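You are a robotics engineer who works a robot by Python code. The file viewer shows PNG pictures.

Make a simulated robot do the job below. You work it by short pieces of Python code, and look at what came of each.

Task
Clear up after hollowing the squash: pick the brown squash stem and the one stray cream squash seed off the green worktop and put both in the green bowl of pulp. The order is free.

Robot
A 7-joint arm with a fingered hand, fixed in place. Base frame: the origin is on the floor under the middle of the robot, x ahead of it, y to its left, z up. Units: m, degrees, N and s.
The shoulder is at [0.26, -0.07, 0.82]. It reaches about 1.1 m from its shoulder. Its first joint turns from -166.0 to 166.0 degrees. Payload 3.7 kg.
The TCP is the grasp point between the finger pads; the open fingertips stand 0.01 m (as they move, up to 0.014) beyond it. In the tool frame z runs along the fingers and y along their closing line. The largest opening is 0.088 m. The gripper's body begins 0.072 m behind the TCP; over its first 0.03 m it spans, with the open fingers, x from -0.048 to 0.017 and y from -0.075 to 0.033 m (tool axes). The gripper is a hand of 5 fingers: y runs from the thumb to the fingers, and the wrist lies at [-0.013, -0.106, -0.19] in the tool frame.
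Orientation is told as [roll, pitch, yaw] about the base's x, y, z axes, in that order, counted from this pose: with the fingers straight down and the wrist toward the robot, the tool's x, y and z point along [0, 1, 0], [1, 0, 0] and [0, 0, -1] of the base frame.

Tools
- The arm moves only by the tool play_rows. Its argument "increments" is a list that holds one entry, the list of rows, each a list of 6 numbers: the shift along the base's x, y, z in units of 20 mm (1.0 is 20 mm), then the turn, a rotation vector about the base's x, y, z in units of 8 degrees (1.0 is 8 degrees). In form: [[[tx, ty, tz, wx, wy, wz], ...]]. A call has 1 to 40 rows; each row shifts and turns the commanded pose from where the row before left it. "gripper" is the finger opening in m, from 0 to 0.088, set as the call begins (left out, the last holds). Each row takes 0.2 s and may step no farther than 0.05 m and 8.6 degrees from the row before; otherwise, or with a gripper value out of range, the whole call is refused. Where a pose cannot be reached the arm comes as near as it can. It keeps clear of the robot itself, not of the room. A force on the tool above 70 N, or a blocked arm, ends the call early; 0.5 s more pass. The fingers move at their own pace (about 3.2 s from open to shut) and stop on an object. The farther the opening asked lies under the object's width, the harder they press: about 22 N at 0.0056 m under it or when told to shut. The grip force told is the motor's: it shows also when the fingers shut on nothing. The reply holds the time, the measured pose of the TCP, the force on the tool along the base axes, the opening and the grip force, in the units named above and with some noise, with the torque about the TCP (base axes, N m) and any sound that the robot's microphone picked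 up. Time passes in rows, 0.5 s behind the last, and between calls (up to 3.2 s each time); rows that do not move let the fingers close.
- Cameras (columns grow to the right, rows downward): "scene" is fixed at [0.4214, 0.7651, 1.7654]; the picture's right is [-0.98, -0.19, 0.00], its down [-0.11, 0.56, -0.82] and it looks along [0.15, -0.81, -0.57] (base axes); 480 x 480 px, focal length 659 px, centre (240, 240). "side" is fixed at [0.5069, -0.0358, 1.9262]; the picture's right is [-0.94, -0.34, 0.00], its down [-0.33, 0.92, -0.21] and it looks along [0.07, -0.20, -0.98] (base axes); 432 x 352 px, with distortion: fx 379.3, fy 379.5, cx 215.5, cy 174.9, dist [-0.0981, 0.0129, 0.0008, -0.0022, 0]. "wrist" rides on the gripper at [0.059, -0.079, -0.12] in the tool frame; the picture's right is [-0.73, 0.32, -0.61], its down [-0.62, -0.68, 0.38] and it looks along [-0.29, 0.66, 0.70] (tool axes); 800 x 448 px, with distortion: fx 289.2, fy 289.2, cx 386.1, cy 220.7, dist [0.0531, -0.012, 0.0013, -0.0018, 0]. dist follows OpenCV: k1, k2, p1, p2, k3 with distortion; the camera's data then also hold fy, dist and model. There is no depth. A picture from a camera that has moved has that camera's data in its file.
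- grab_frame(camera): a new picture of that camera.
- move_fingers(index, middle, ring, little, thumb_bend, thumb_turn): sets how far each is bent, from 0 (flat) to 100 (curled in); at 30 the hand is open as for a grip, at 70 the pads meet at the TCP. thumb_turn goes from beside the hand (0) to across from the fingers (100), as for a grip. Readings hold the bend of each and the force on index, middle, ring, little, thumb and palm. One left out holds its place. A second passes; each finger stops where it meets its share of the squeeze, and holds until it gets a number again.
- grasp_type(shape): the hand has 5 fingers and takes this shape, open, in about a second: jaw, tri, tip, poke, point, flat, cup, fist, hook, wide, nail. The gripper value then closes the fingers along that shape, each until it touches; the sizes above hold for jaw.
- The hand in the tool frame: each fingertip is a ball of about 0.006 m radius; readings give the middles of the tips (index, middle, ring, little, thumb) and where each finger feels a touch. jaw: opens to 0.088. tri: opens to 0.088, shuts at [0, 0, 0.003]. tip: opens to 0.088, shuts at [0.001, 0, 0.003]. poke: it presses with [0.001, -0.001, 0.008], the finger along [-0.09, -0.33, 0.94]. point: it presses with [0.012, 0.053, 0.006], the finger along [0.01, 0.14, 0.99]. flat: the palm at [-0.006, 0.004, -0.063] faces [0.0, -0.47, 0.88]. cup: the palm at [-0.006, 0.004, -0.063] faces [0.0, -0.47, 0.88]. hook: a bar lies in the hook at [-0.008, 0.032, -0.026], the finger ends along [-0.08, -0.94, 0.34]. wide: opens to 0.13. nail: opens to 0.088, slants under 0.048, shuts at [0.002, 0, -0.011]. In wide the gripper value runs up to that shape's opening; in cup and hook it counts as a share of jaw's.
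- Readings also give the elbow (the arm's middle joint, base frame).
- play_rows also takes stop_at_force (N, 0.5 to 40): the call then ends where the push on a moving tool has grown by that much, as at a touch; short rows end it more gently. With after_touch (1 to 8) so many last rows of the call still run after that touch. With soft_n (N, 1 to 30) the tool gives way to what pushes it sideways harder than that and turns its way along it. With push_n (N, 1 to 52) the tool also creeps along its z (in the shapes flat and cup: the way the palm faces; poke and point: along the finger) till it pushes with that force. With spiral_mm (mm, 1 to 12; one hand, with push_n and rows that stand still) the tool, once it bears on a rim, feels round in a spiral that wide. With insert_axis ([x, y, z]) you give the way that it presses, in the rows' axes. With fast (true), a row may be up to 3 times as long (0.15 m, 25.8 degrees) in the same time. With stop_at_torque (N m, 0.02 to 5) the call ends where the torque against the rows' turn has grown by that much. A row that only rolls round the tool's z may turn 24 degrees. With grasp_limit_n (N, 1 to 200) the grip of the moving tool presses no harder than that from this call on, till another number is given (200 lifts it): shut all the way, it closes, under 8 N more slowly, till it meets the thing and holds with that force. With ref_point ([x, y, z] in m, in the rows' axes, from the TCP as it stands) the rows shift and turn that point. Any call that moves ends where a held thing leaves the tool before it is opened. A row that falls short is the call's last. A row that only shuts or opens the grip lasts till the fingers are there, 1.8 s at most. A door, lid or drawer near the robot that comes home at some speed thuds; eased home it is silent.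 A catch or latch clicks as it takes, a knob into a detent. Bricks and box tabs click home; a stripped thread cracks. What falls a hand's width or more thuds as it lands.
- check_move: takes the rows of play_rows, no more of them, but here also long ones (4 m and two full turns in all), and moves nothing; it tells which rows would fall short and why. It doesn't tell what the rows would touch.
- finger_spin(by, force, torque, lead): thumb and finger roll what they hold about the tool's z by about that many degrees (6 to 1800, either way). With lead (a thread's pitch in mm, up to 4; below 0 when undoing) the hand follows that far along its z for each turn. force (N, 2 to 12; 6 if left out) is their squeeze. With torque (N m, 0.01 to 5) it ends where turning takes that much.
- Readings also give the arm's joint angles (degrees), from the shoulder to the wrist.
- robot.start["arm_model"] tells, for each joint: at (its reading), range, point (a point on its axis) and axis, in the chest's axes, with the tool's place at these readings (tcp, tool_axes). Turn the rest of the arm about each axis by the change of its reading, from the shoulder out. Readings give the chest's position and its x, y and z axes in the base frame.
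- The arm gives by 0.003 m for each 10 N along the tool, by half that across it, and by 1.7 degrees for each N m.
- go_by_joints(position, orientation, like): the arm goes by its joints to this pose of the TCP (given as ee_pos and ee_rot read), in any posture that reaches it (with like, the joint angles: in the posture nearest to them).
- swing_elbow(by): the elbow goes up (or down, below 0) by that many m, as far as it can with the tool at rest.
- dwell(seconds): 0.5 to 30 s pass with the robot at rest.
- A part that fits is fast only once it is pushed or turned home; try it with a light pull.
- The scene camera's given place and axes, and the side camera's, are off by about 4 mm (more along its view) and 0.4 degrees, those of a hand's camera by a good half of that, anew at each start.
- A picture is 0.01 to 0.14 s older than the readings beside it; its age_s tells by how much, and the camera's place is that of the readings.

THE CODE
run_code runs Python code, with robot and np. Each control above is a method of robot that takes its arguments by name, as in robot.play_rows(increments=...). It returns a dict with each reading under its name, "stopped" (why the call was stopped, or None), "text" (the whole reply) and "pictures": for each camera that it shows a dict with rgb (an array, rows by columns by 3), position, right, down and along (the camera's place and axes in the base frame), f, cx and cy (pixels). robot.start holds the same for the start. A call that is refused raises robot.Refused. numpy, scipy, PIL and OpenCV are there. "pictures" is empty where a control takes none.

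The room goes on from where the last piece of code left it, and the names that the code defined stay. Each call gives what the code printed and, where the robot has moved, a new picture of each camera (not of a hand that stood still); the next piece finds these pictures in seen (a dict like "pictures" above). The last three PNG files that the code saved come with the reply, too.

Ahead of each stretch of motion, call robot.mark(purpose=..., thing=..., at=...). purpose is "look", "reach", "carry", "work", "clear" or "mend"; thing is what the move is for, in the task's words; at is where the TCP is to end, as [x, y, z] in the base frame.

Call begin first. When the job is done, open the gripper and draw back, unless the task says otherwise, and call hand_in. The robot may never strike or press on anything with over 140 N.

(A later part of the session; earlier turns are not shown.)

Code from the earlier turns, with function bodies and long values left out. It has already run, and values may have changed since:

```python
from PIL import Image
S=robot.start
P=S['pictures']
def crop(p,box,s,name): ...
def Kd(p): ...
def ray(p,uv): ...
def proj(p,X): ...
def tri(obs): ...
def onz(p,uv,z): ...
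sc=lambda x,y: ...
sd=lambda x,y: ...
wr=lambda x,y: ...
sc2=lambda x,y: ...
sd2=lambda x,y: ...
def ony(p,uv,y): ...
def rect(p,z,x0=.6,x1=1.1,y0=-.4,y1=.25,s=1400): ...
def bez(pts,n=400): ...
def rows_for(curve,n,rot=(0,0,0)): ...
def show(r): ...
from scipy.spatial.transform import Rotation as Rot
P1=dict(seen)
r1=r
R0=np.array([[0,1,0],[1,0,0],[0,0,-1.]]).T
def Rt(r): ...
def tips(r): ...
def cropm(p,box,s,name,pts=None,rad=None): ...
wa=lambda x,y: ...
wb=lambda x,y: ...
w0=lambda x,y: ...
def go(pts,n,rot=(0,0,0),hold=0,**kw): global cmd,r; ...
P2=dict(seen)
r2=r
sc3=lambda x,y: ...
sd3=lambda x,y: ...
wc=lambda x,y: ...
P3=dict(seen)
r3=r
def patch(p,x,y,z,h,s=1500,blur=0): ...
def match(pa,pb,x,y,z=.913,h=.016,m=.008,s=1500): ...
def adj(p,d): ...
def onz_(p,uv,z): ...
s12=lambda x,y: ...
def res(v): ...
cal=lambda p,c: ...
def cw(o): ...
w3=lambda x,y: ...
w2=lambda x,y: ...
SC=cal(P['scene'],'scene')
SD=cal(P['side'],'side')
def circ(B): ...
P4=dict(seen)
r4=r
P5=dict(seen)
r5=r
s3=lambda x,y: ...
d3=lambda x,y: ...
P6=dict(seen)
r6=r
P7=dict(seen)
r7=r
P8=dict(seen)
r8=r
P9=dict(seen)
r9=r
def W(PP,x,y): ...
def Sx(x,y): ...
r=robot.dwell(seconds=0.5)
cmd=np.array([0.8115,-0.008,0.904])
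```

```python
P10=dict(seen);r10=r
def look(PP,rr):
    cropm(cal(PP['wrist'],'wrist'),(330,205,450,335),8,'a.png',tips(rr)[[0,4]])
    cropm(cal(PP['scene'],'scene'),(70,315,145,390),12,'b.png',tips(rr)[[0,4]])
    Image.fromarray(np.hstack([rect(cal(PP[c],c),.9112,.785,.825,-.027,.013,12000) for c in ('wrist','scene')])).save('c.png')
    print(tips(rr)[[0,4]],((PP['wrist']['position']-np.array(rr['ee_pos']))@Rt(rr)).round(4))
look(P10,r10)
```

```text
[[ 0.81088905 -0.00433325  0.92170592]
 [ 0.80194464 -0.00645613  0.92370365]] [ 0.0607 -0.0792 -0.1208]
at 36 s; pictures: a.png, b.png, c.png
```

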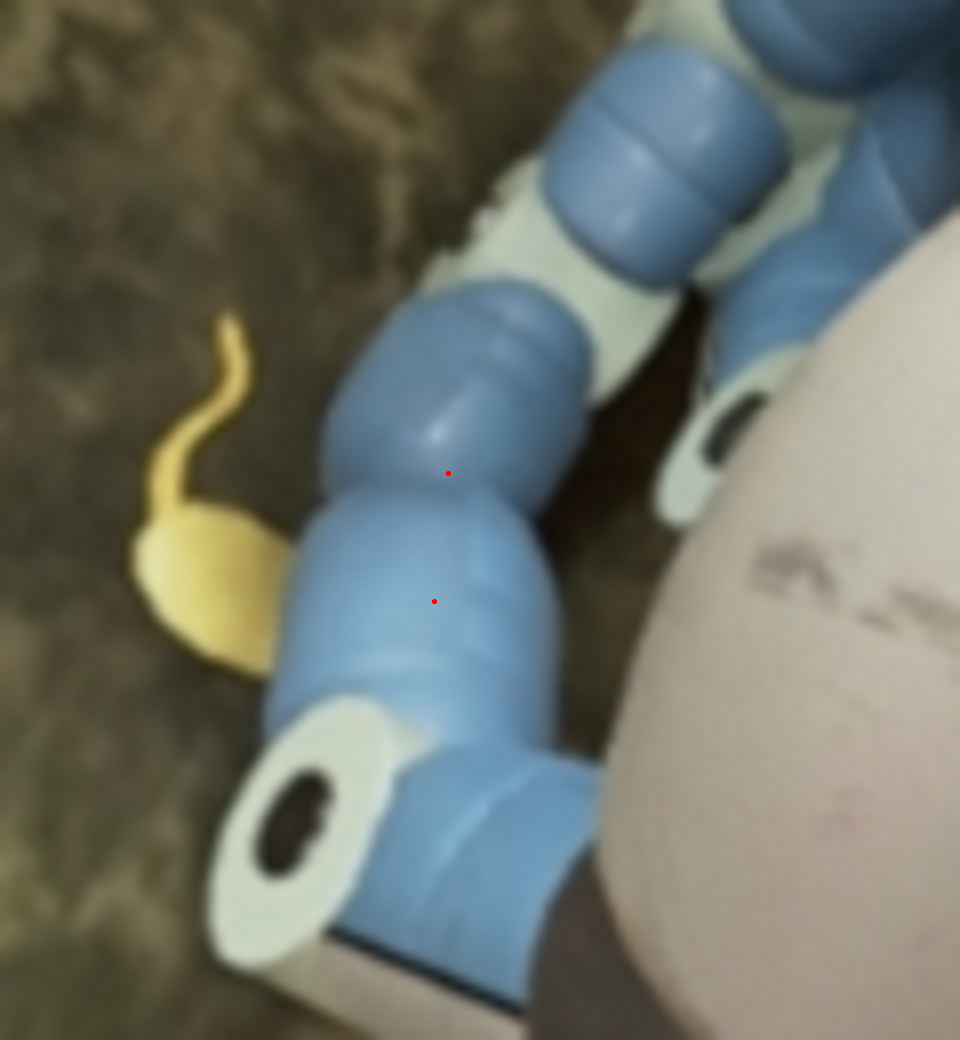

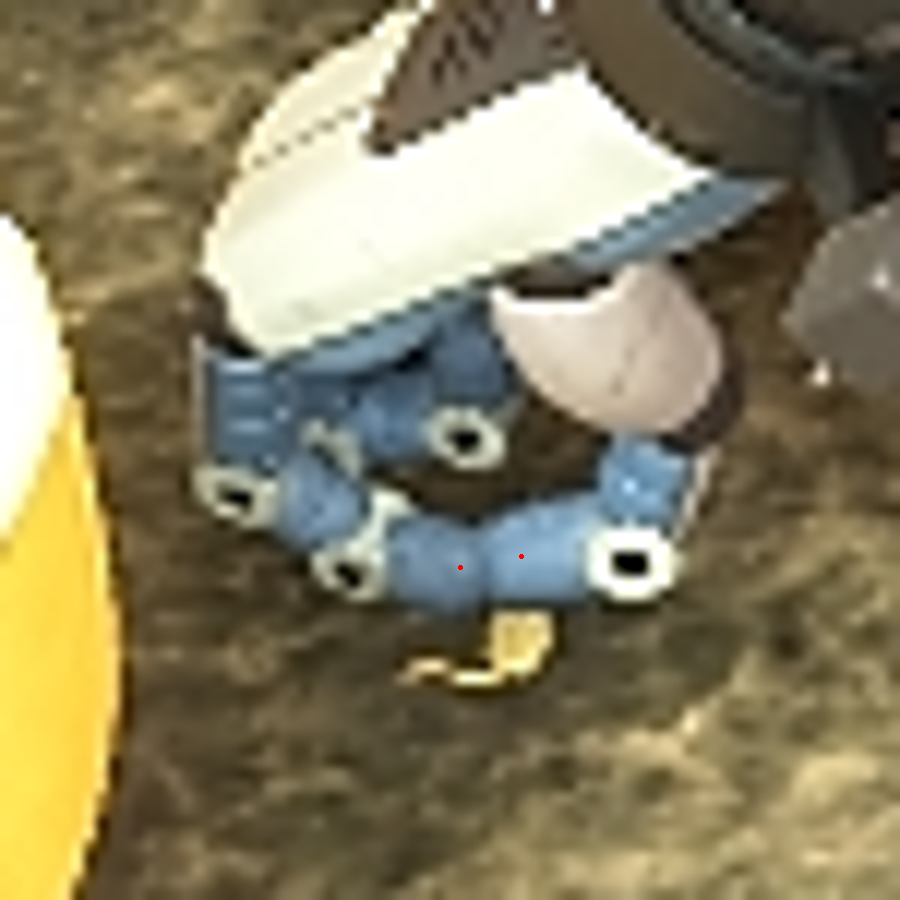

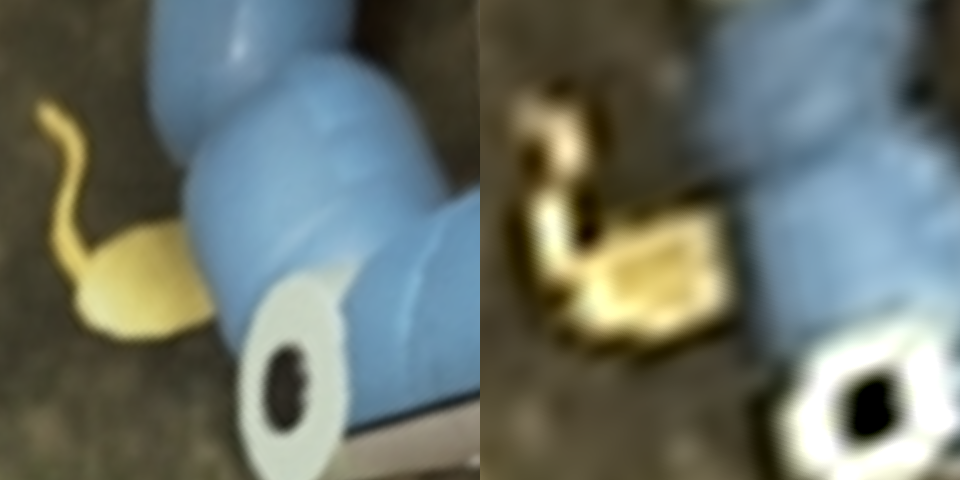

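```python
Rz=Rot.from_euler('z',16,degrees=True).as_matrix()@R0
hp=np.array([[.015,.046,-.038],[.018,.04,-.06],[.02,.033,-.086],[.02,0,-.1],[.012,.03,-.02]])@Rz.T+[.8033,-.0026,.906]
print(hp)
cropm(SD,(15,205,125,290),8,'a.png',hp)
cropm(cal(P1['wrist'],'wrist'),(100,0,400,230),3,'b.png',hp)
cropm(cal(P8['wrist'],'wrist'),(220,0,580,300),3,'c.png',hp)
```

```text
[[0.84338348 0.02449824 0.944     ]
 [0.836789   0.0257282  0.966     ]
 [0.82950889 0.02572127 0.992     ]
 [0.79778725 0.01662523 1.006     ]
 [0.8288302  0.01720426 0.926     ]]
at 36 s; pictures: a.png, b.png, c.png
```

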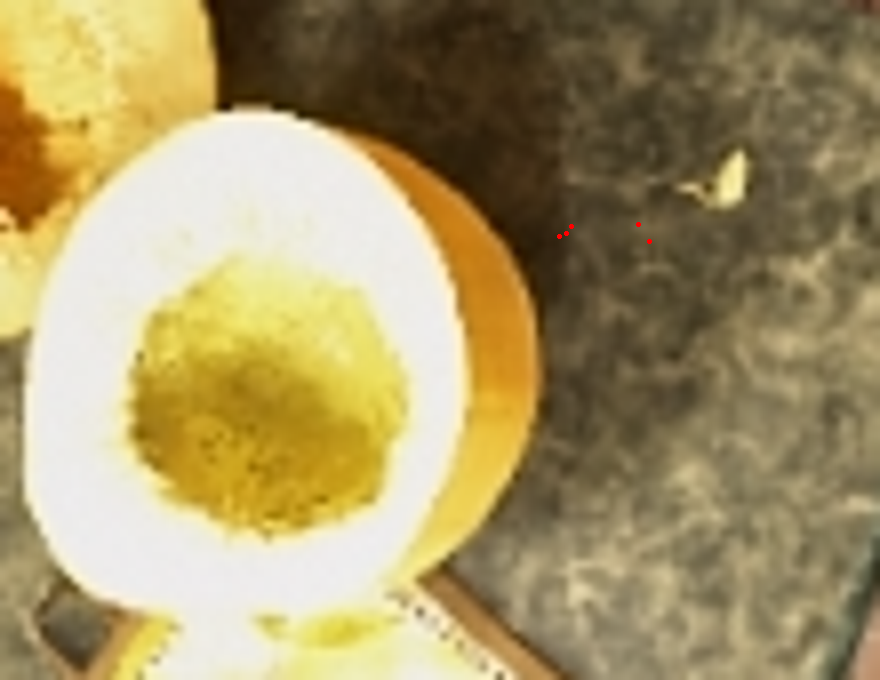

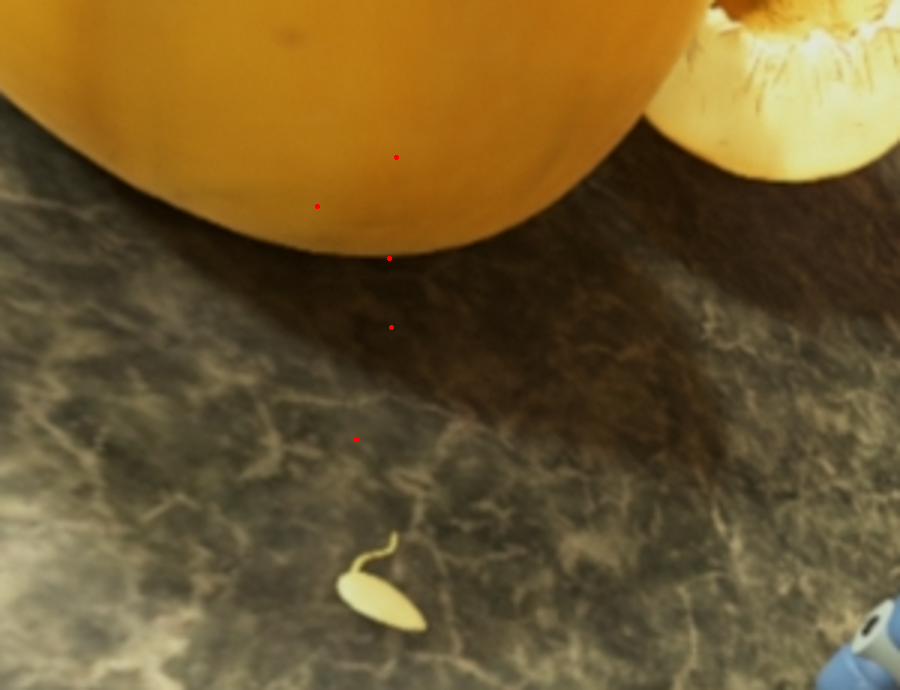

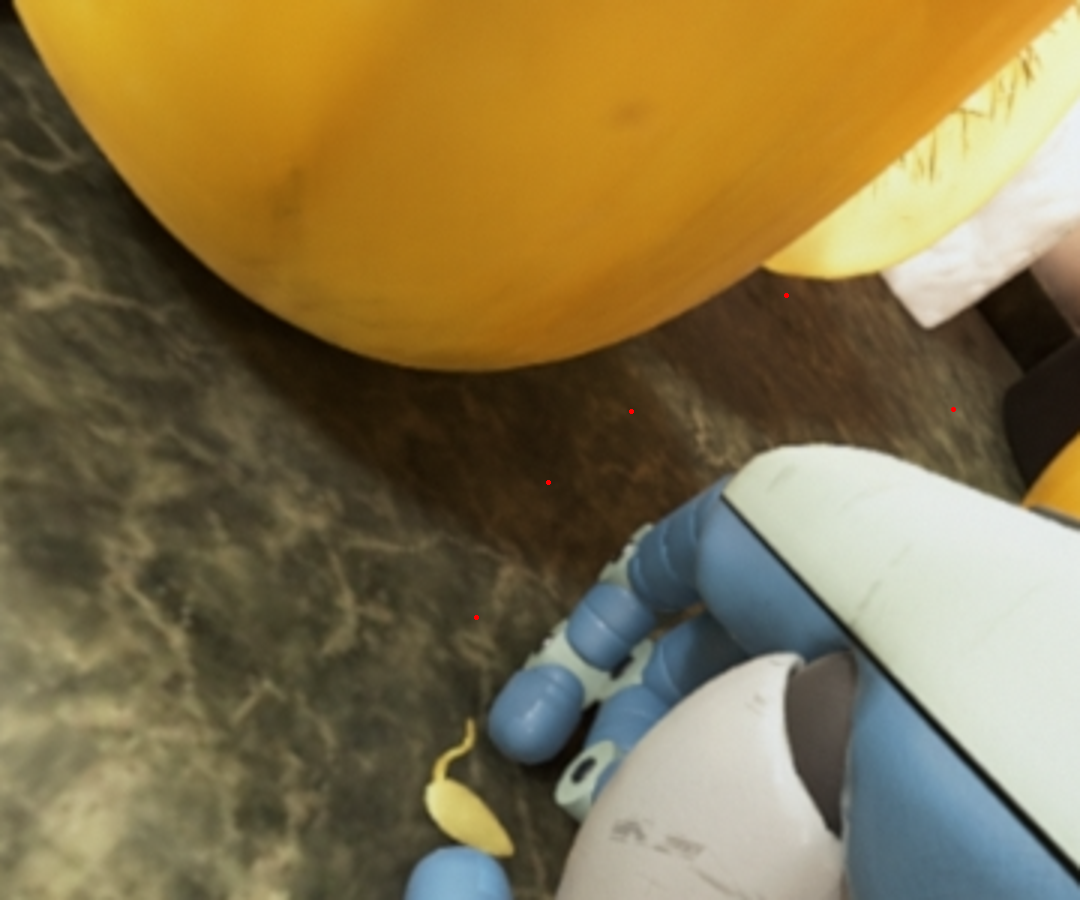

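```python
robot.mark(purpose="mend",thing="cream squash seed",at=[0.8035,-0.0027,0.906])
Rg=Rot.from_euler('xyz',[0,-2,16.5],degrees=True);Rc=Rot.from_euler('xyz',r['ee_rot'],degrees=True)
rv=np.degrees((Rg*Rc.inv()).as_rotvec())
go([[0.8037,-0.0027,0.9112]],5,rot=rv,hold=1,gripper=0.013)
```

```text
t: 37.2
ee_pos: [0.8031, -0.0014, 0.9109]
ee_rot: [0.0, -2.0, 16.4]
ft_force: [1.0, 0.0, -0.1]
ft_torque: [-0.02, -0.04, -0.02]
width: 0.0131
finger_force: 0.0
shape: nail
bend: [72.0, 93.0, 95.0, 96.0, 50.0, 100.0]
finger forces: [0.1, 0.0, 0.0, 0.0, 0.0, 0.0]
fingertips: [[0.0018, 0.0136, -0.0099], [-0.007, -0.0027, -0.0404], [-0.0213, -0.0058, -0.0474], [-0.0304, -0.0072, -0.0524], [0.0012, -0.013, -0.0126]]
joint angles: [-12.2, 3.0, -9.2, 119.2, 24.6, 21.2, -33.4]
elbow: [0.3259, -0.0623, 1.2844]
joints allow a turn about the tool's z of: [0.0, -200.0]
chest position: [0.261, -0.0012, 0.82]
chest axes: [[1.0, 0.0, -0.001], [0.0, 1.0, 0.0003], [0.001, -0.0003, 1.0]]
at 37 s; pictures: scene, wrist, side
```

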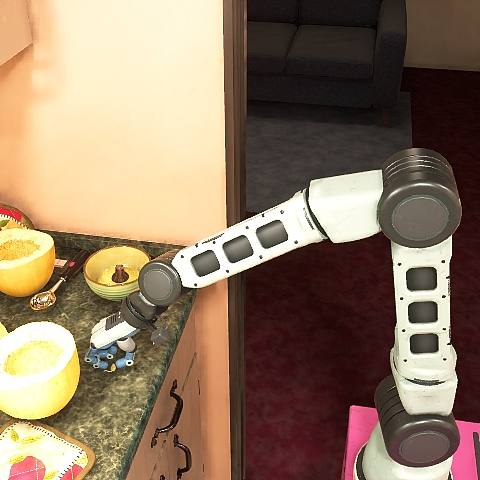

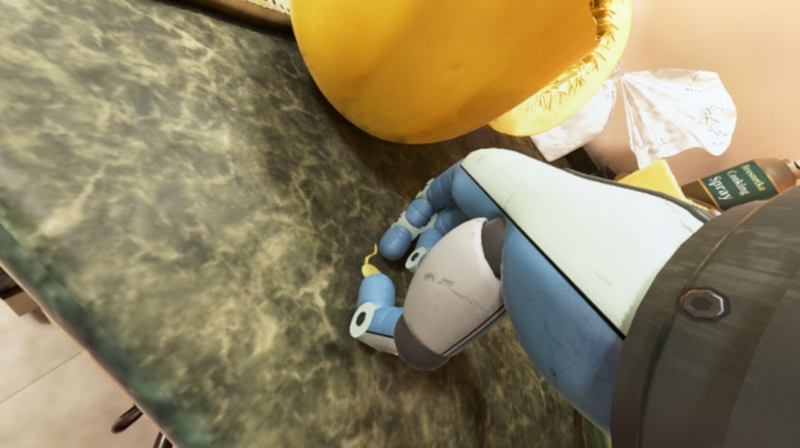

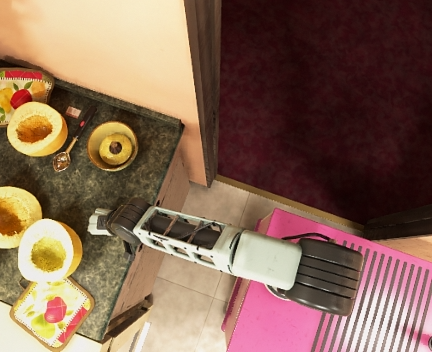

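```python
P11=dict(seen);r11=r;look(P11,r11)
```

```text
[[ 0.81529906  0.00406672  0.9212686 ]
 [ 0.78987586 -0.00404118  0.92303863]] [ 0.0596 -0.0786 -0.1208]
at 37 s; pictures: a.png, b.png, c.png
```

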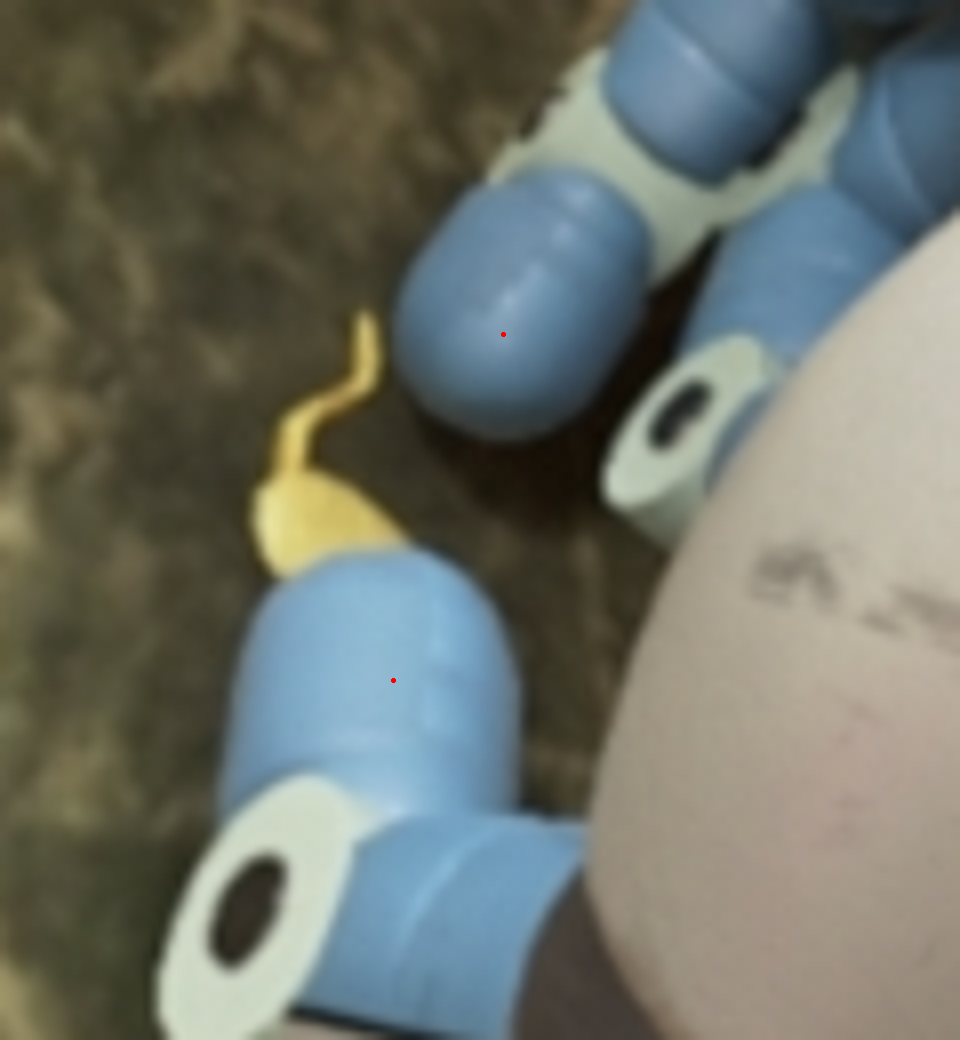

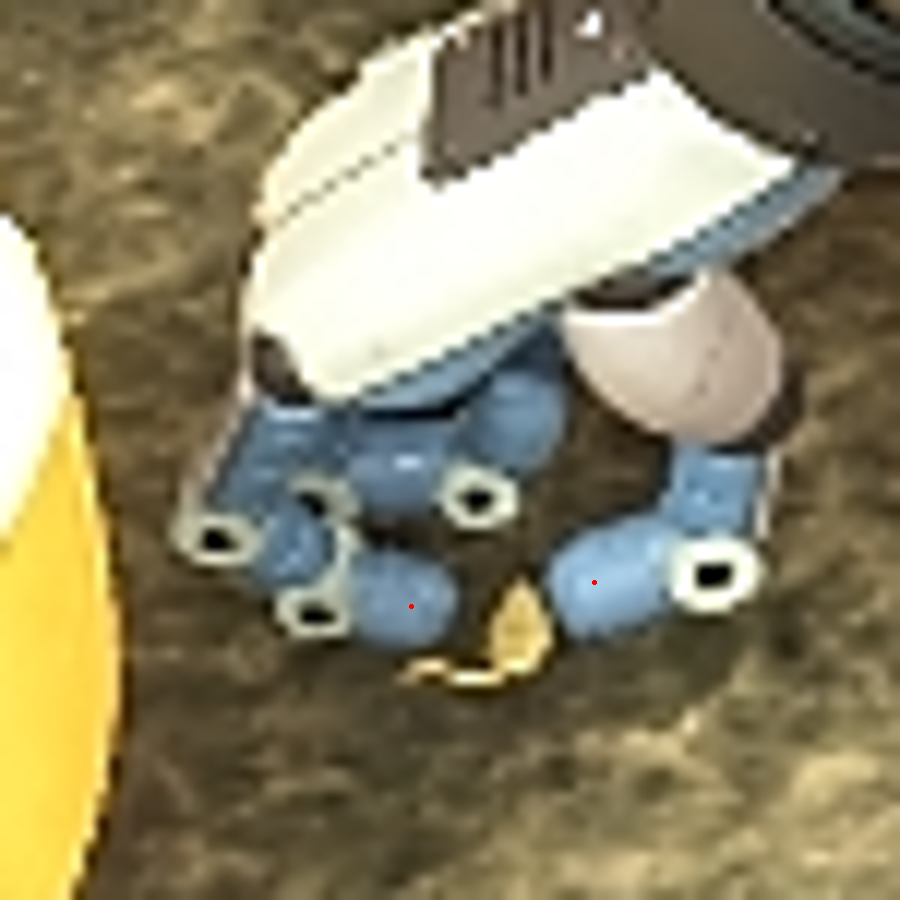

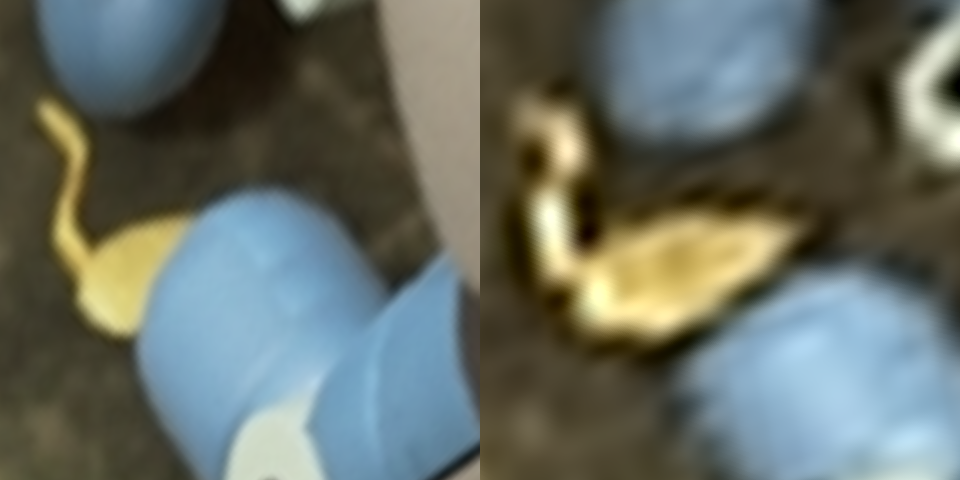

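```python
Rcam=lambda p:np.array([p['right'],p['down'],p['along']])
pairs=[(P,S),(P1,r1),(P2,r2),(P3,r3),(P4,r4),(P5,r5),(P6,r6),(P7,r7),(P8,r8),(P9,r9),(P10,r10),(P11,r11)]
Rct=Rot.from_matrix(np.array([Rt(b).T@Rcam(a['wrist']).T for a,b in pairs])).mean().as_matrix()
off=np.array([(a['wrist']['position']-np.array(b['ee_pos']))@Rt(b) for a,b in pairs]);print(off.mean(0),off.std(0));off=off.mean(0)
def pose(PP):
    R=Rcam(PP['wrist']).T@Rct.T;return PP['wrist']['position']-R@off,R
for a,b in pairs[7:]:print(pose(a)[0].round(4),b['ee_pos'])
def intool(PP,x,y,xp=.0018):
    o,d=ray(*W(PP,x,y));p,R=pose(PP);o=(o-p)@R;d=d@R;return (o+d*(xp-o[0])/d[0]).round(4)
for n,PP,i,t,k in [('21',P8,(535,285),(355,745),(208,1002)),('13',P11,(506,327),(385,677),(248,910)),('0',P10,(437,430),(425,608),(295,823))]:
    print(n,'index',intool(PP,*i),'thumb',intool(PP,*t),'IP',intool(PP,*k,xp=.0105))
ims=[]
for PP in (P8,P11,P10):
    cropm(PP['wrist'],(340,215,425,355),7,'a.png');ims.append(np.array(Image.open('a.png')))
Image.fromarray(np.hstack(ims)).save('a.png')
```

```text
[ 0.05916801 -0.07919605 -0.11992031] [0.00088    0.00093039 0.00066839]
[ 0.8073 -0.0068  0.9278] [0.806, -0.0056, 0.9283]
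[ 0.8108 -0.0062  0.908 ] [0.8113, -0.0063, 0.9079]
[ 0.8099 -0.0085  0.9045] [0.8112, -0.0077, 0.9049]
[ 0.8099 -0.0063  0.9117] [0.8101, -0.0078, 0.9108]
[ 0.8034 -0.001   0.9118] [0.8031, -0.0014, 0.9109]
21 index [ 0.0018  0.0164 -0.0111] thumb [ 0.0018 -0.0182 -0.012 ] IP [ 0.0105 -0.0396 -0.0252]
13 index [ 0.0018  0.0134 -0.0095] thumb [ 0.0018 -0.014  -0.0123] IP [ 0.0105 -0.0353 -0.0254]
0 index [ 0.0018  0.0061 -0.0062] thumb [ 0.0018 -0.0097 -0.0136] IP [ 0.0105 -0.0312 -0.0263]
at 37 s; pictures: a.png
```

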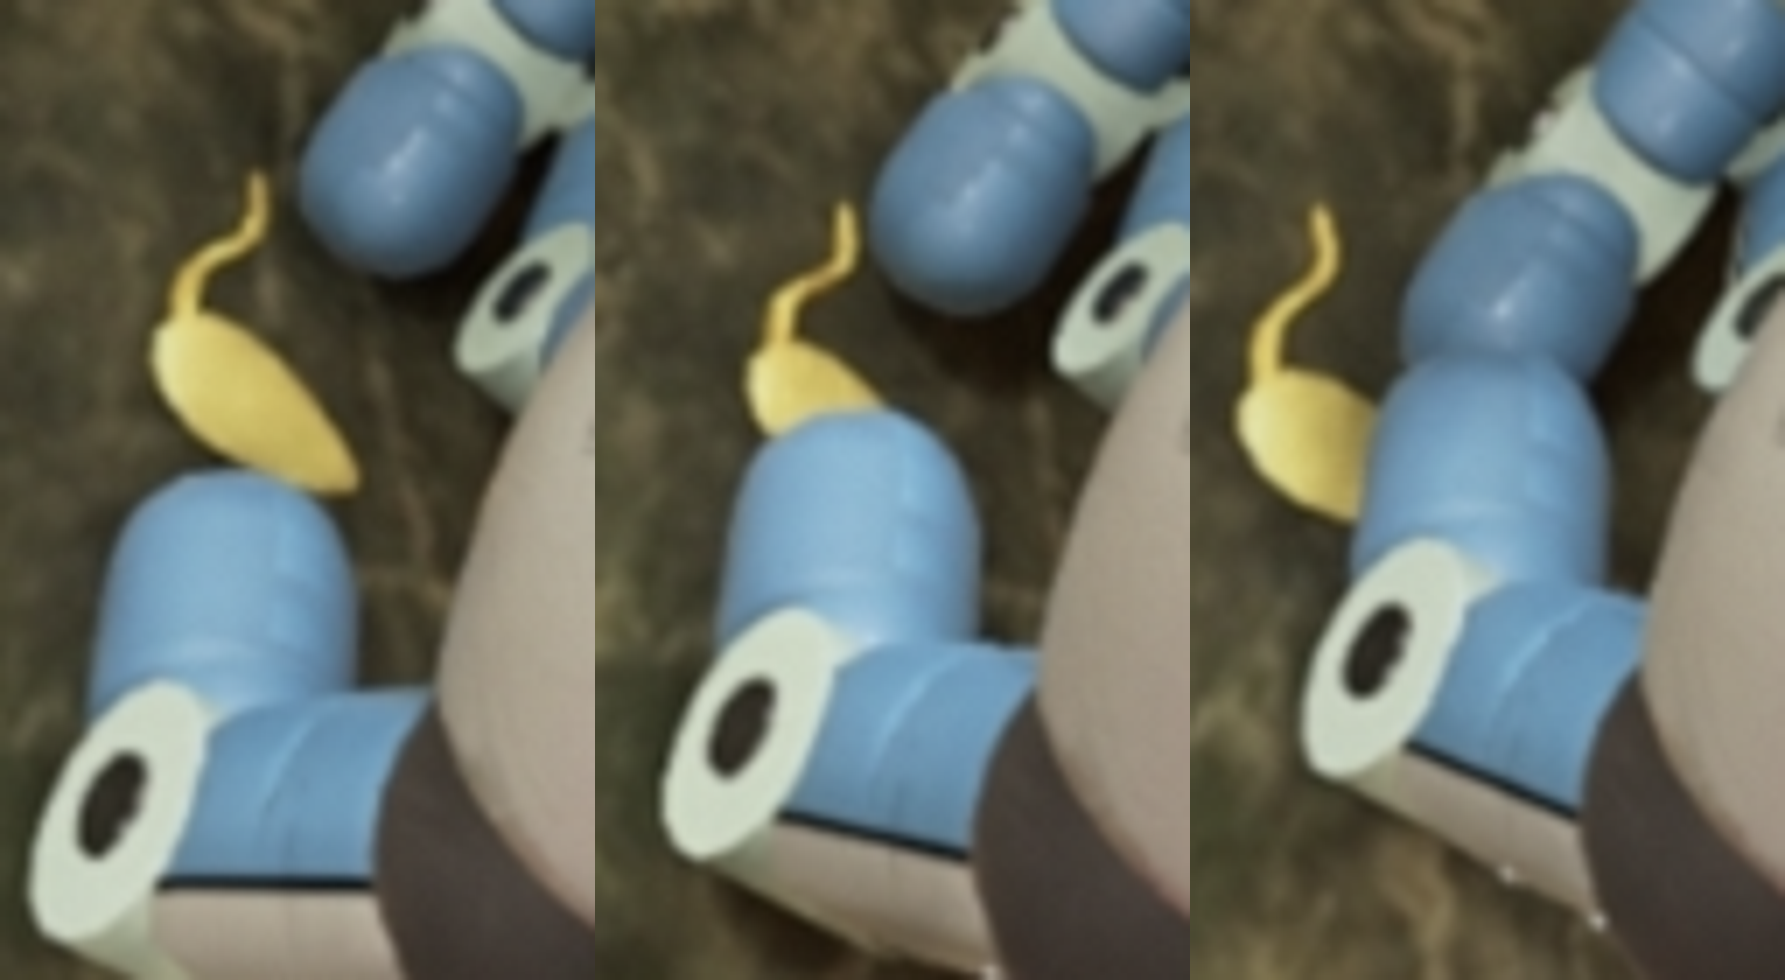

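```python
Rg2=Rot.from_euler('xyz',[0,-8,17],degrees=True)
rv=np.degrees((Rg2*Rg.inv()).as_rotvec())
go([cmd+[-0.0003,-0.0018,-0.003]],4,rot=rv)
r=robot.play_rows(increments=[[[0]*6]*5],push_n=3);show(r)
```

```text
t: 38.2
ee_pos: [0.8024, -0.0046, 0.9065]
ee_rot: [-0.2, -8.1, 16.8]
ft_force: [0.1, 0.1, -0.3]
ft_torque: [0.01, 0.01, -0.03]
width: 0.0131
finger_force: 0.0
shape: nail
bend: [72.0, 93.0, 95.0, 96.0, 50.0, 100.0]
finger forces: [0.1, 0.0, 0.1, 0.0, 0.0, 0.0]
fingertips: [[0.0018, 0.0136, -0.0099], [-0.007, -0.0027, -0.0404], [-0.0213, -0.0058, -0.0474], [-0.0304, -0.0072, -0.0524], [0.0012, -0.013, -0.0126]]
joint angles: [-9.0, 1.8, -6.9, 123.1, 44.3, 15.0, -53.9]
elbow: [0.3159, -0.0665, 1.2847]
joints allow a turn about the tool's z of: [0.0, -210.0]
chest position: [0.261, -0.0012, 0.82]
chest axes: [[1.0, 0.0, -0.001], [0.0, 1.0, 0.0003], [0.001, -0.0003, 1.0]]
t: 39.6
ee_pos: [0.8041, -0.0041, 0.9065]
ee_rot: [-0.3, -8.1, 16.8]
ft_force: [0.3, 0.7, 4.5]
mean force: [-0.34, 0.1, 1.94]
ft_torque: [0.02, 0.05, 0.02]
width: 0.0138
finger_force: 0.1
shape: nail
bend: [72.0, 93.0, 95.0, 96.0, 50.0, 100.0]
finger forces: [0.1, 0.1, 0.1, 0.0, 4.3, 0.0]
fingertips: [[0.0018, 0.0136, -0.0099], [-0.007, -0.0027, -0.0404], [-0.0213, -0.0058, -0.0474], [-0.0304, -0.0072, -0.0524], [0.0026, -0.0125, -0.0122]]
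touch: [-, -, -, -, [0.0, -0.0143, -0.0058]]
joint angles: [-8.9, 2.0, -6.8, 123.2, 45.0, 14.8, -54.7]
elbow: [0.3179, -0.0677, 1.2845]
joints allow a turn about the tool's z of: [0.0, -210.0]
chest position: [0.2609, -0.0012, 0.82]
chest axes: [[1.0, 0.0, -0.0009], [0.0, 1.0, 0.0003], [0.0009, -0.0003, 1.0]]
at 40 s; pictures: scene, wrist, side
```

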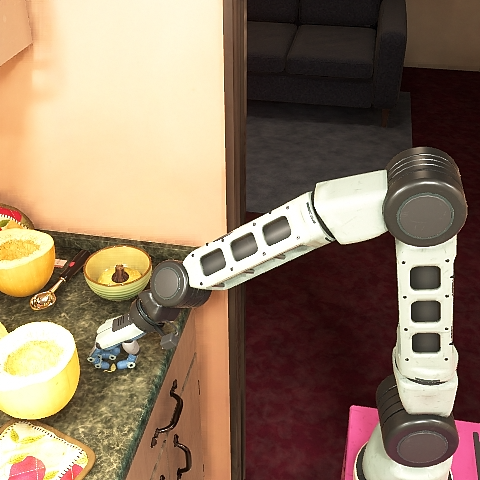

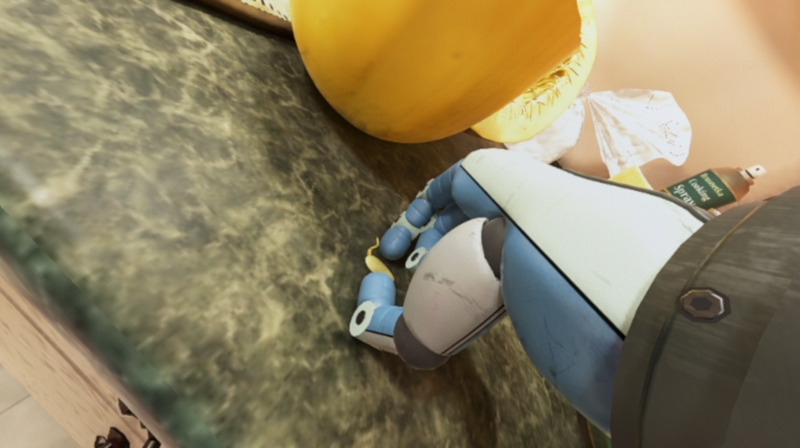

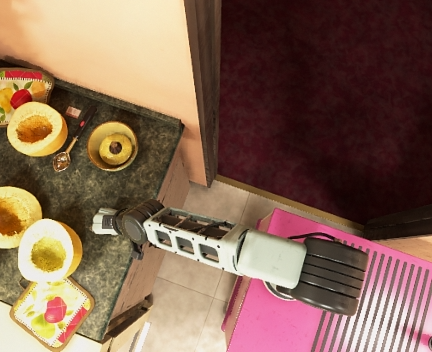

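```python
P12=dict(seen);r12=r;look(P12,r12);print(pose(P12)[0])
```

```text
[[ 0.81512033  0.0011616   0.91820803]
 [ 0.78983918 -0.00562299  0.91680338]] [ 0.0593 -0.0802 -0.1199]
[ 0.80313169 -0.00426837  0.90637656]
at 40 s; pictures: a.png, b.png, c.png
```

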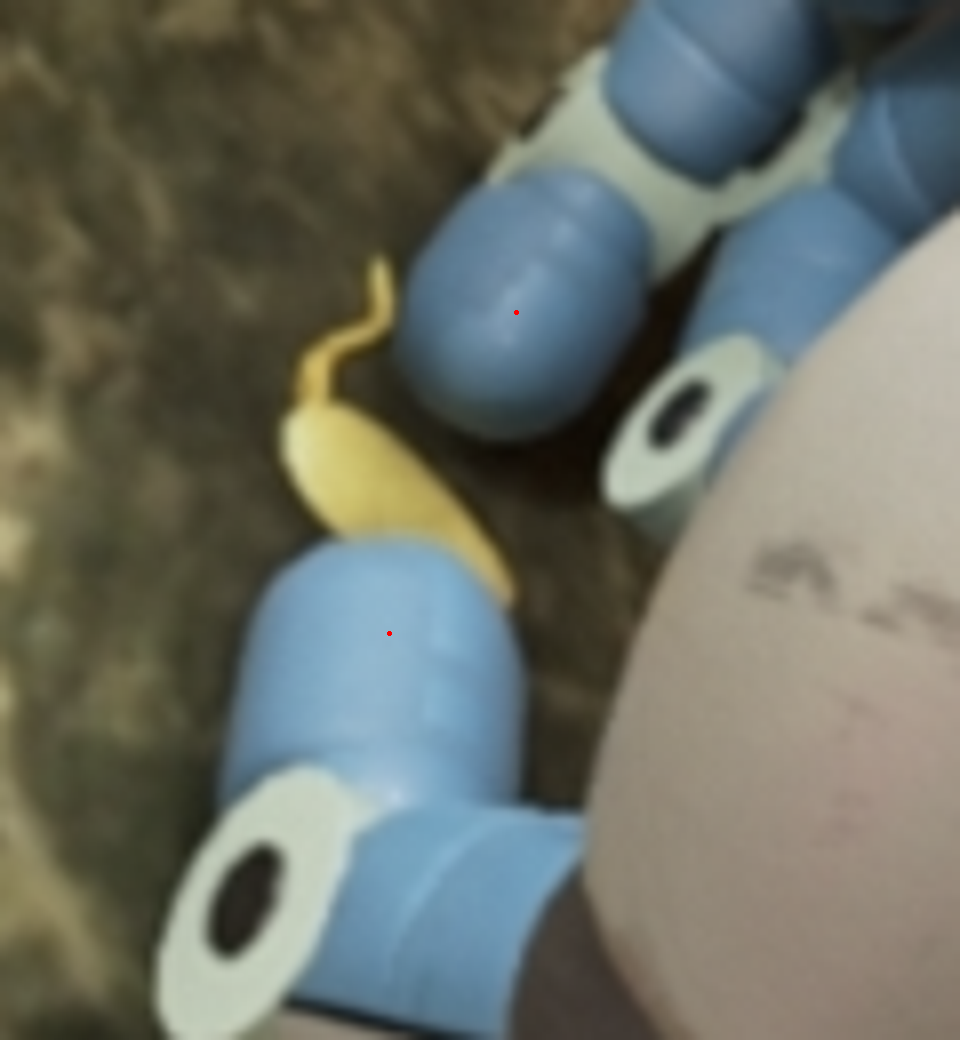

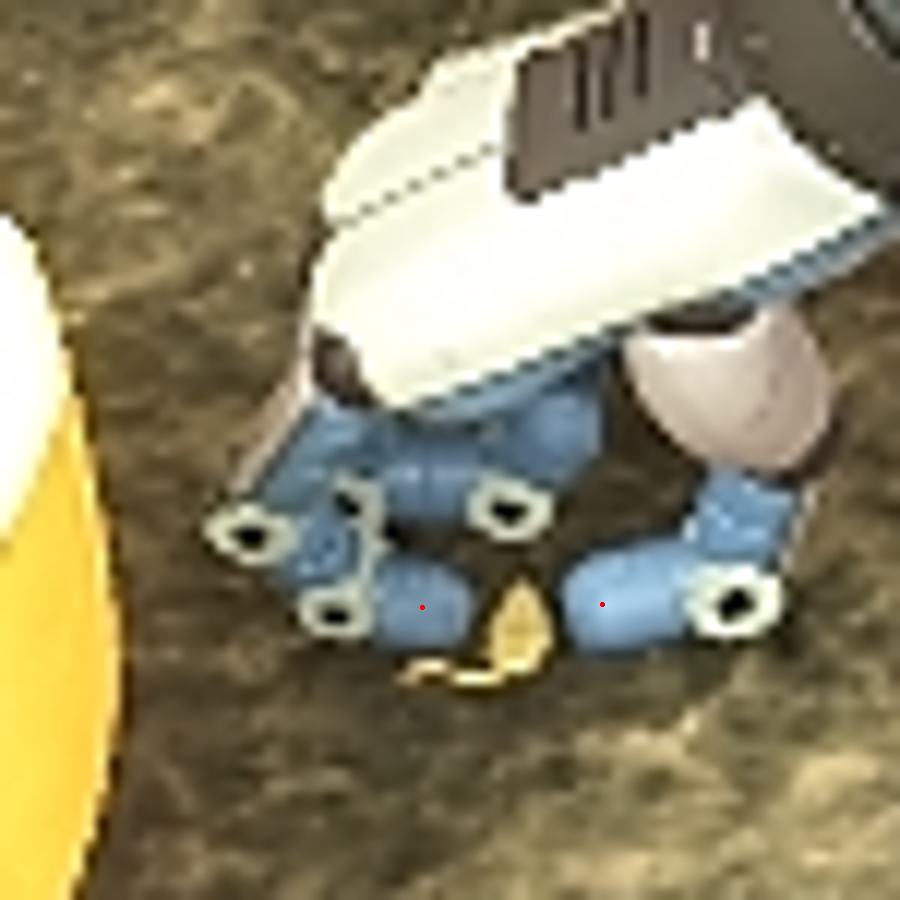

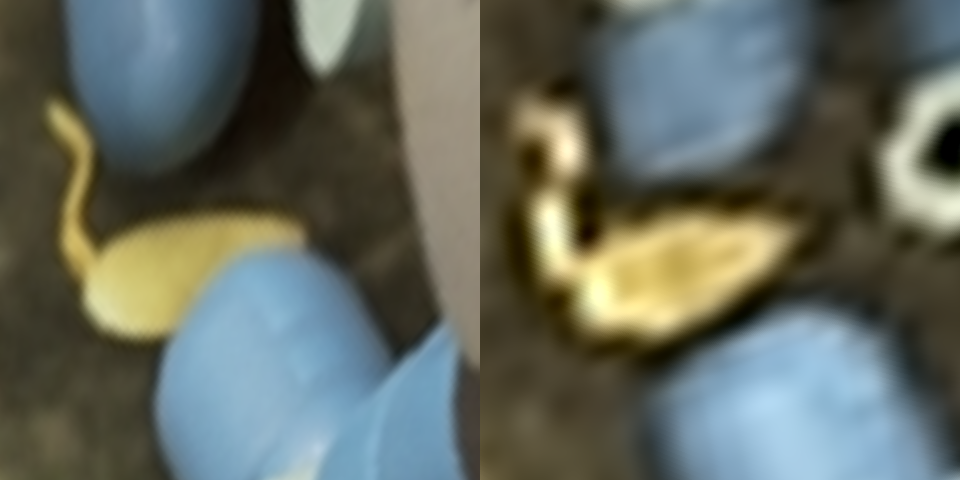

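```python
r=robot.play_rows(increments=[[[0]*6]*6],gripper=0.0035,grasp_limit_n=5,push_n=3);show(r)
```

```text
t: 41.7
ee_pos: [0.8037, -0.004, 0.9054]
ee_rot: [-0.2, -8.1, 16.8]
ft_force: [1.4, 1.1, 3.5]
mean force: [-0.63, 0.15, 2.82]
ft_torque: [-0.04, 0.03, -0.03]
width: 0.0045
finger_force: 0.2
shape: nail
bend: [74.0, 93.0, 95.0, 96.0, 51.0, 100.0]
finger forces: [0.1, 0.0, 0.0, 0.0, 3.3, 0.0]
fingertips: [[0.0033, 0.0079, -0.0102], [-0.007, -0.0027, -0.0404], [-0.0213, -0.0058, -0.0474], [-0.0309, -0.0067, -0.0521], [0.0018, -0.0078, -0.0121]]
touch: [-, -, -, -, [0.0016, -0.0091, -0.0061]]
joint angles: [-8.9, 2.1, -6.8, 123.2, 45.3, 14.7, -54.9]
elbow: [0.3172, -0.0652, 1.2832]
joints allow a turn about the tool's z of: [0.0, -210.0]
chest position: [0.261, -0.0012, 0.82]
chest axes: [[1.0, 0.0, -0.0009], [0.0, 1.0, 0.0003], [0.0009, -0.0003, 1.0]]
at 42 s; pictures: scene, wrist, side
```

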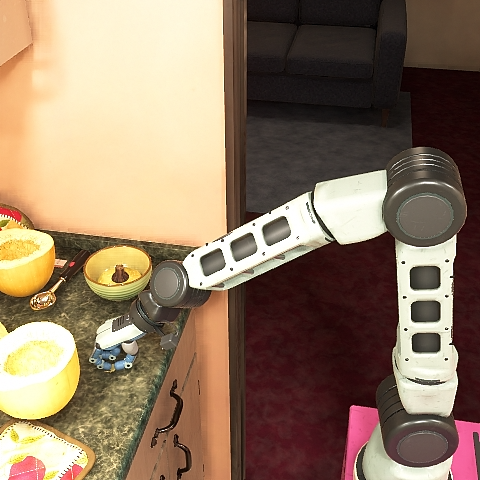

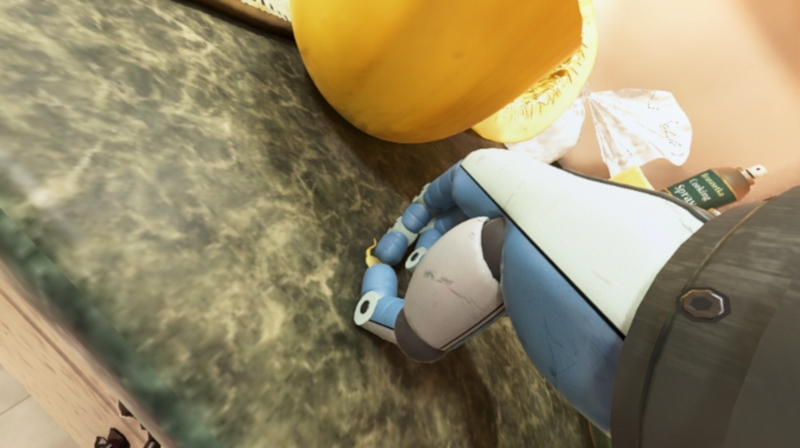

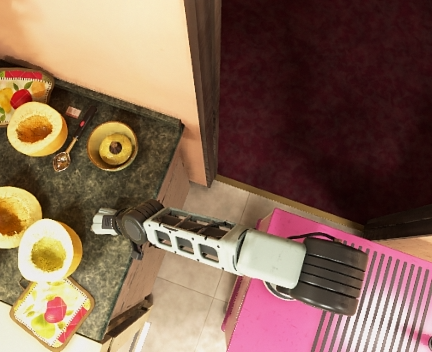

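```python
P13=dict(seen);r13=r;look(P13,r13);print(pose(P13)[0])
```

```text
[[ 0.80884899  0.00103887  0.9165999 ]
 [ 0.79414366 -0.00496087  0.91627396]] [ 0.0595 -0.0794 -0.1204]
[ 0.80342387 -0.0039017   0.90595556]
at 42 s; pictures: a.png, b.png, c.png
```

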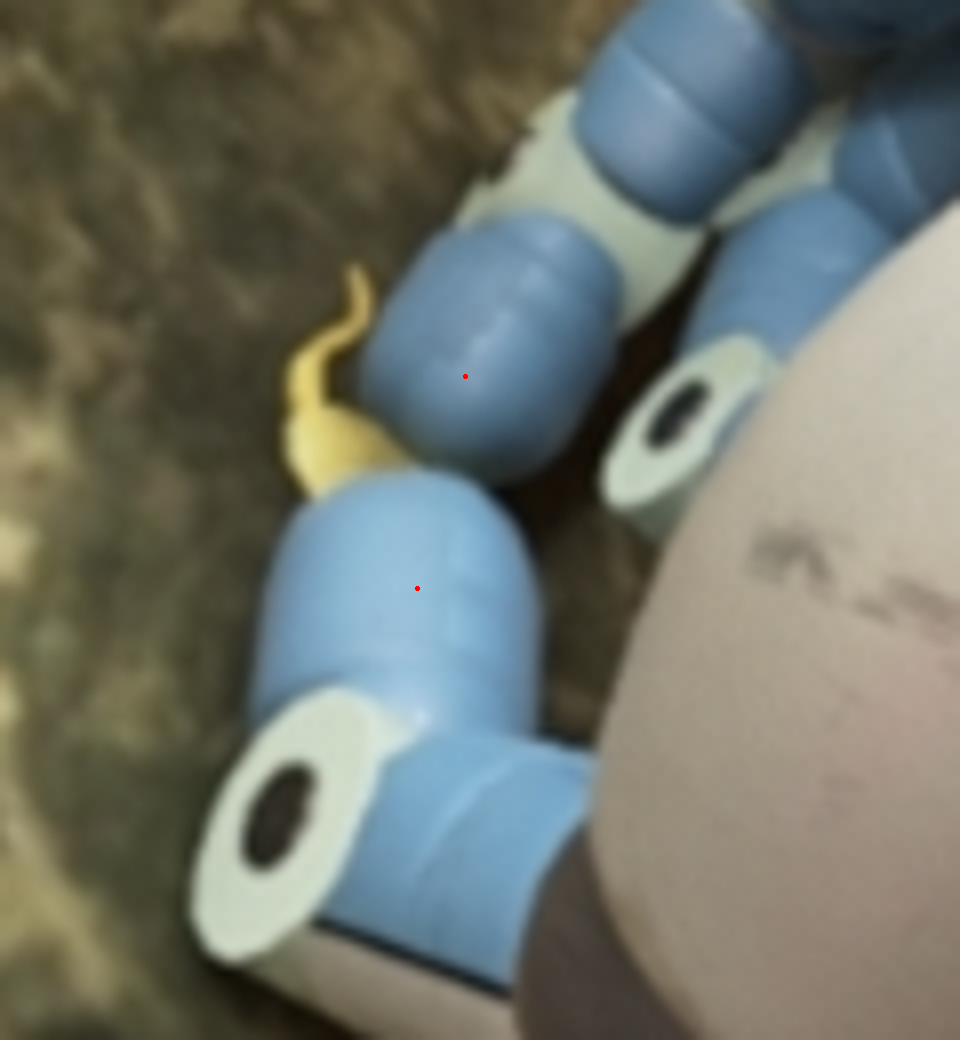

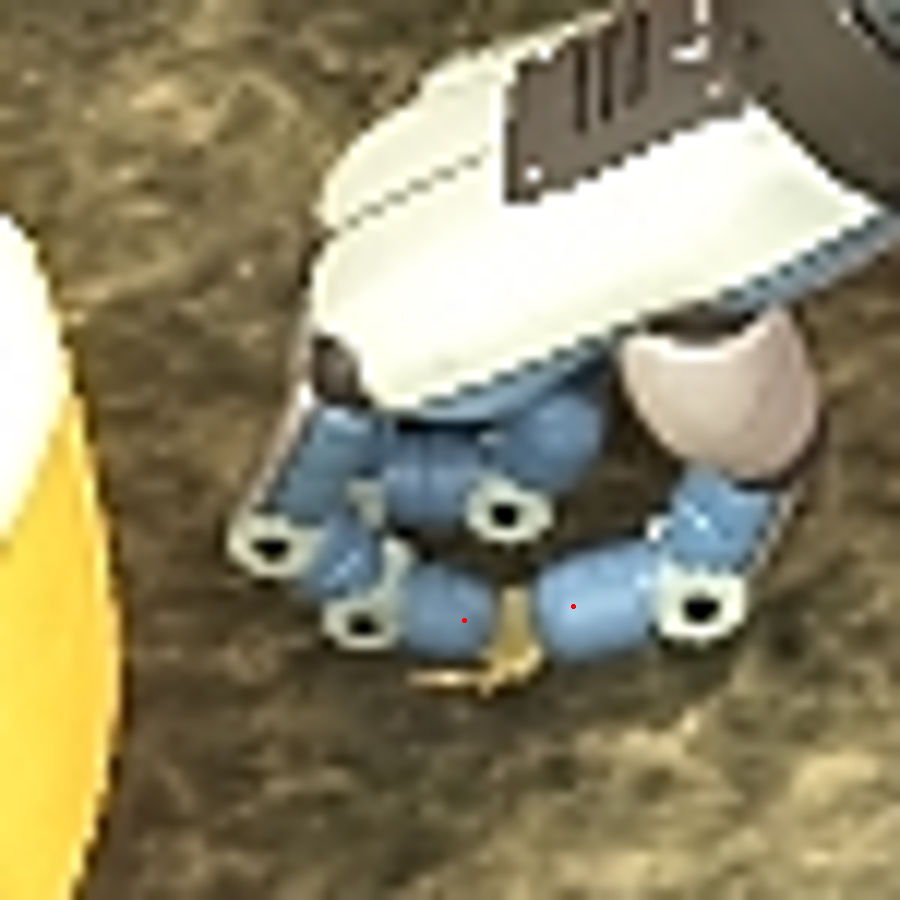

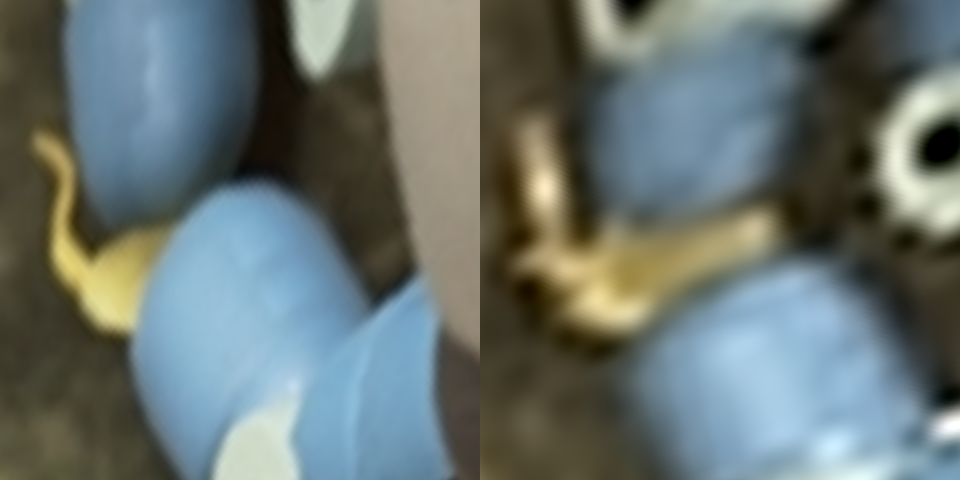

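```python
Rg3=Rot.from_euler('xyz',[0,-4,17],degrees=True)
rv=np.degrees((Rg3*Rg2.inv()).as_rotvec())
ref=(Rt(r13)@np.array([0.0016,-0.0091,-0.0061])).round(4).tolist()
rows=[[0,0,0]+list(rv/8/3)]*3+[[0]*6]*2
r=robot.play_rows(increments=[rows],gripper=0.0075,push_n=3,ref_point=ref);show(r)
```

```text
t: 43.3
ee_pos: [0.8034, -0.003, 0.9057]
ee_rot: [0.0, -3.8, 16.8]
ft_force: [0.2, 1.7, 2.5]
mean force: [0.48, 0.94, 2.97]
ft_torque: [-0.01, 0.07, -0.03]
width: 0.0087
finger_force: 0.1
shape: nail
bend: [73.0, 93.0, 95.0, 96.0, 50.0, 100.0]
finger forces: [0.1, 0.0, 0.0, 0.1, 2.7, 0.0]
fingertips: [[0.0024, 0.0099, -0.0104], [-0.007, -0.0027, -0.0404], [-0.0213, -0.0058, -0.0474], [-0.0309, -0.0067, -0.0521], [0.0016, -0.012, -0.011]]
touch: [-, -, -, -, [0.0017, -0.0121, -0.0047]]
joint angles: [-10.9, 2.9, -8.4, 120.8, 31.2, 18.8, -40.7]
elbow: [0.3255, -0.0652, 1.2824]
joints allow a turn about the tool's z of: [0.0, -200.0]
chest position: [0.261, -0.0012, 0.82]
chest axes: [[1.0, 0.0, -0.0009], [0.0, 1.0, 0.0002], [0.0009, -0.0002, 1.0]]
at 43 s; pictures: scene, wrist, side
```

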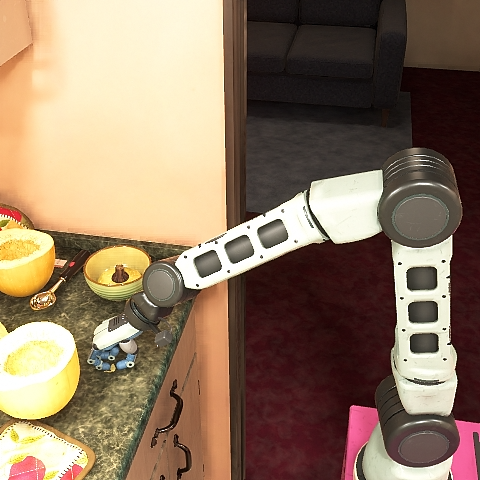

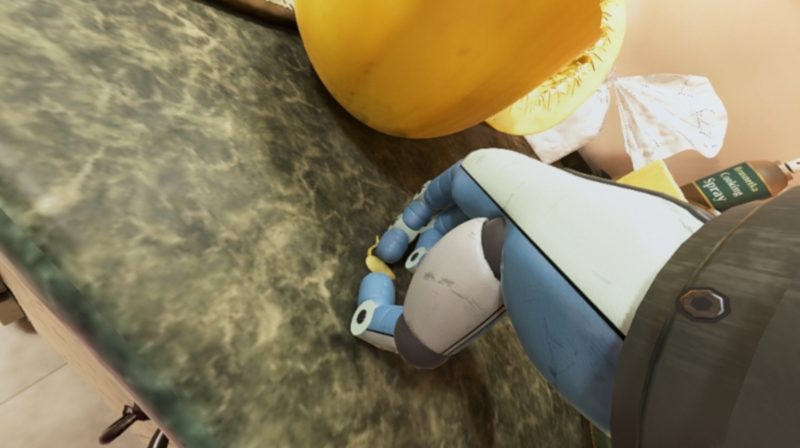

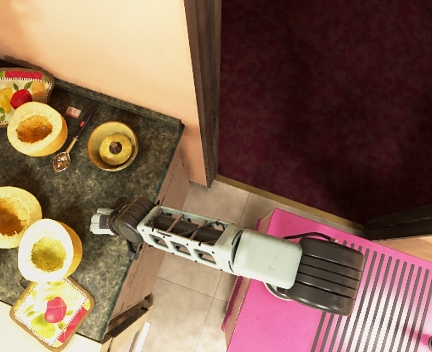

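```python
P14=dict(seen);r14=r;look(P14,r14);print(pose(P14)[0])
```

```text
[[ 0.81150312  0.00195348  0.91673325]
 [ 0.79077707 -0.00513975  0.91588053]] [ 0.0595 -0.0802 -0.1197]
[ 0.80234872 -0.00348452  0.90550654]
at 43 s; pictures: a.png, b.png, c.png
```

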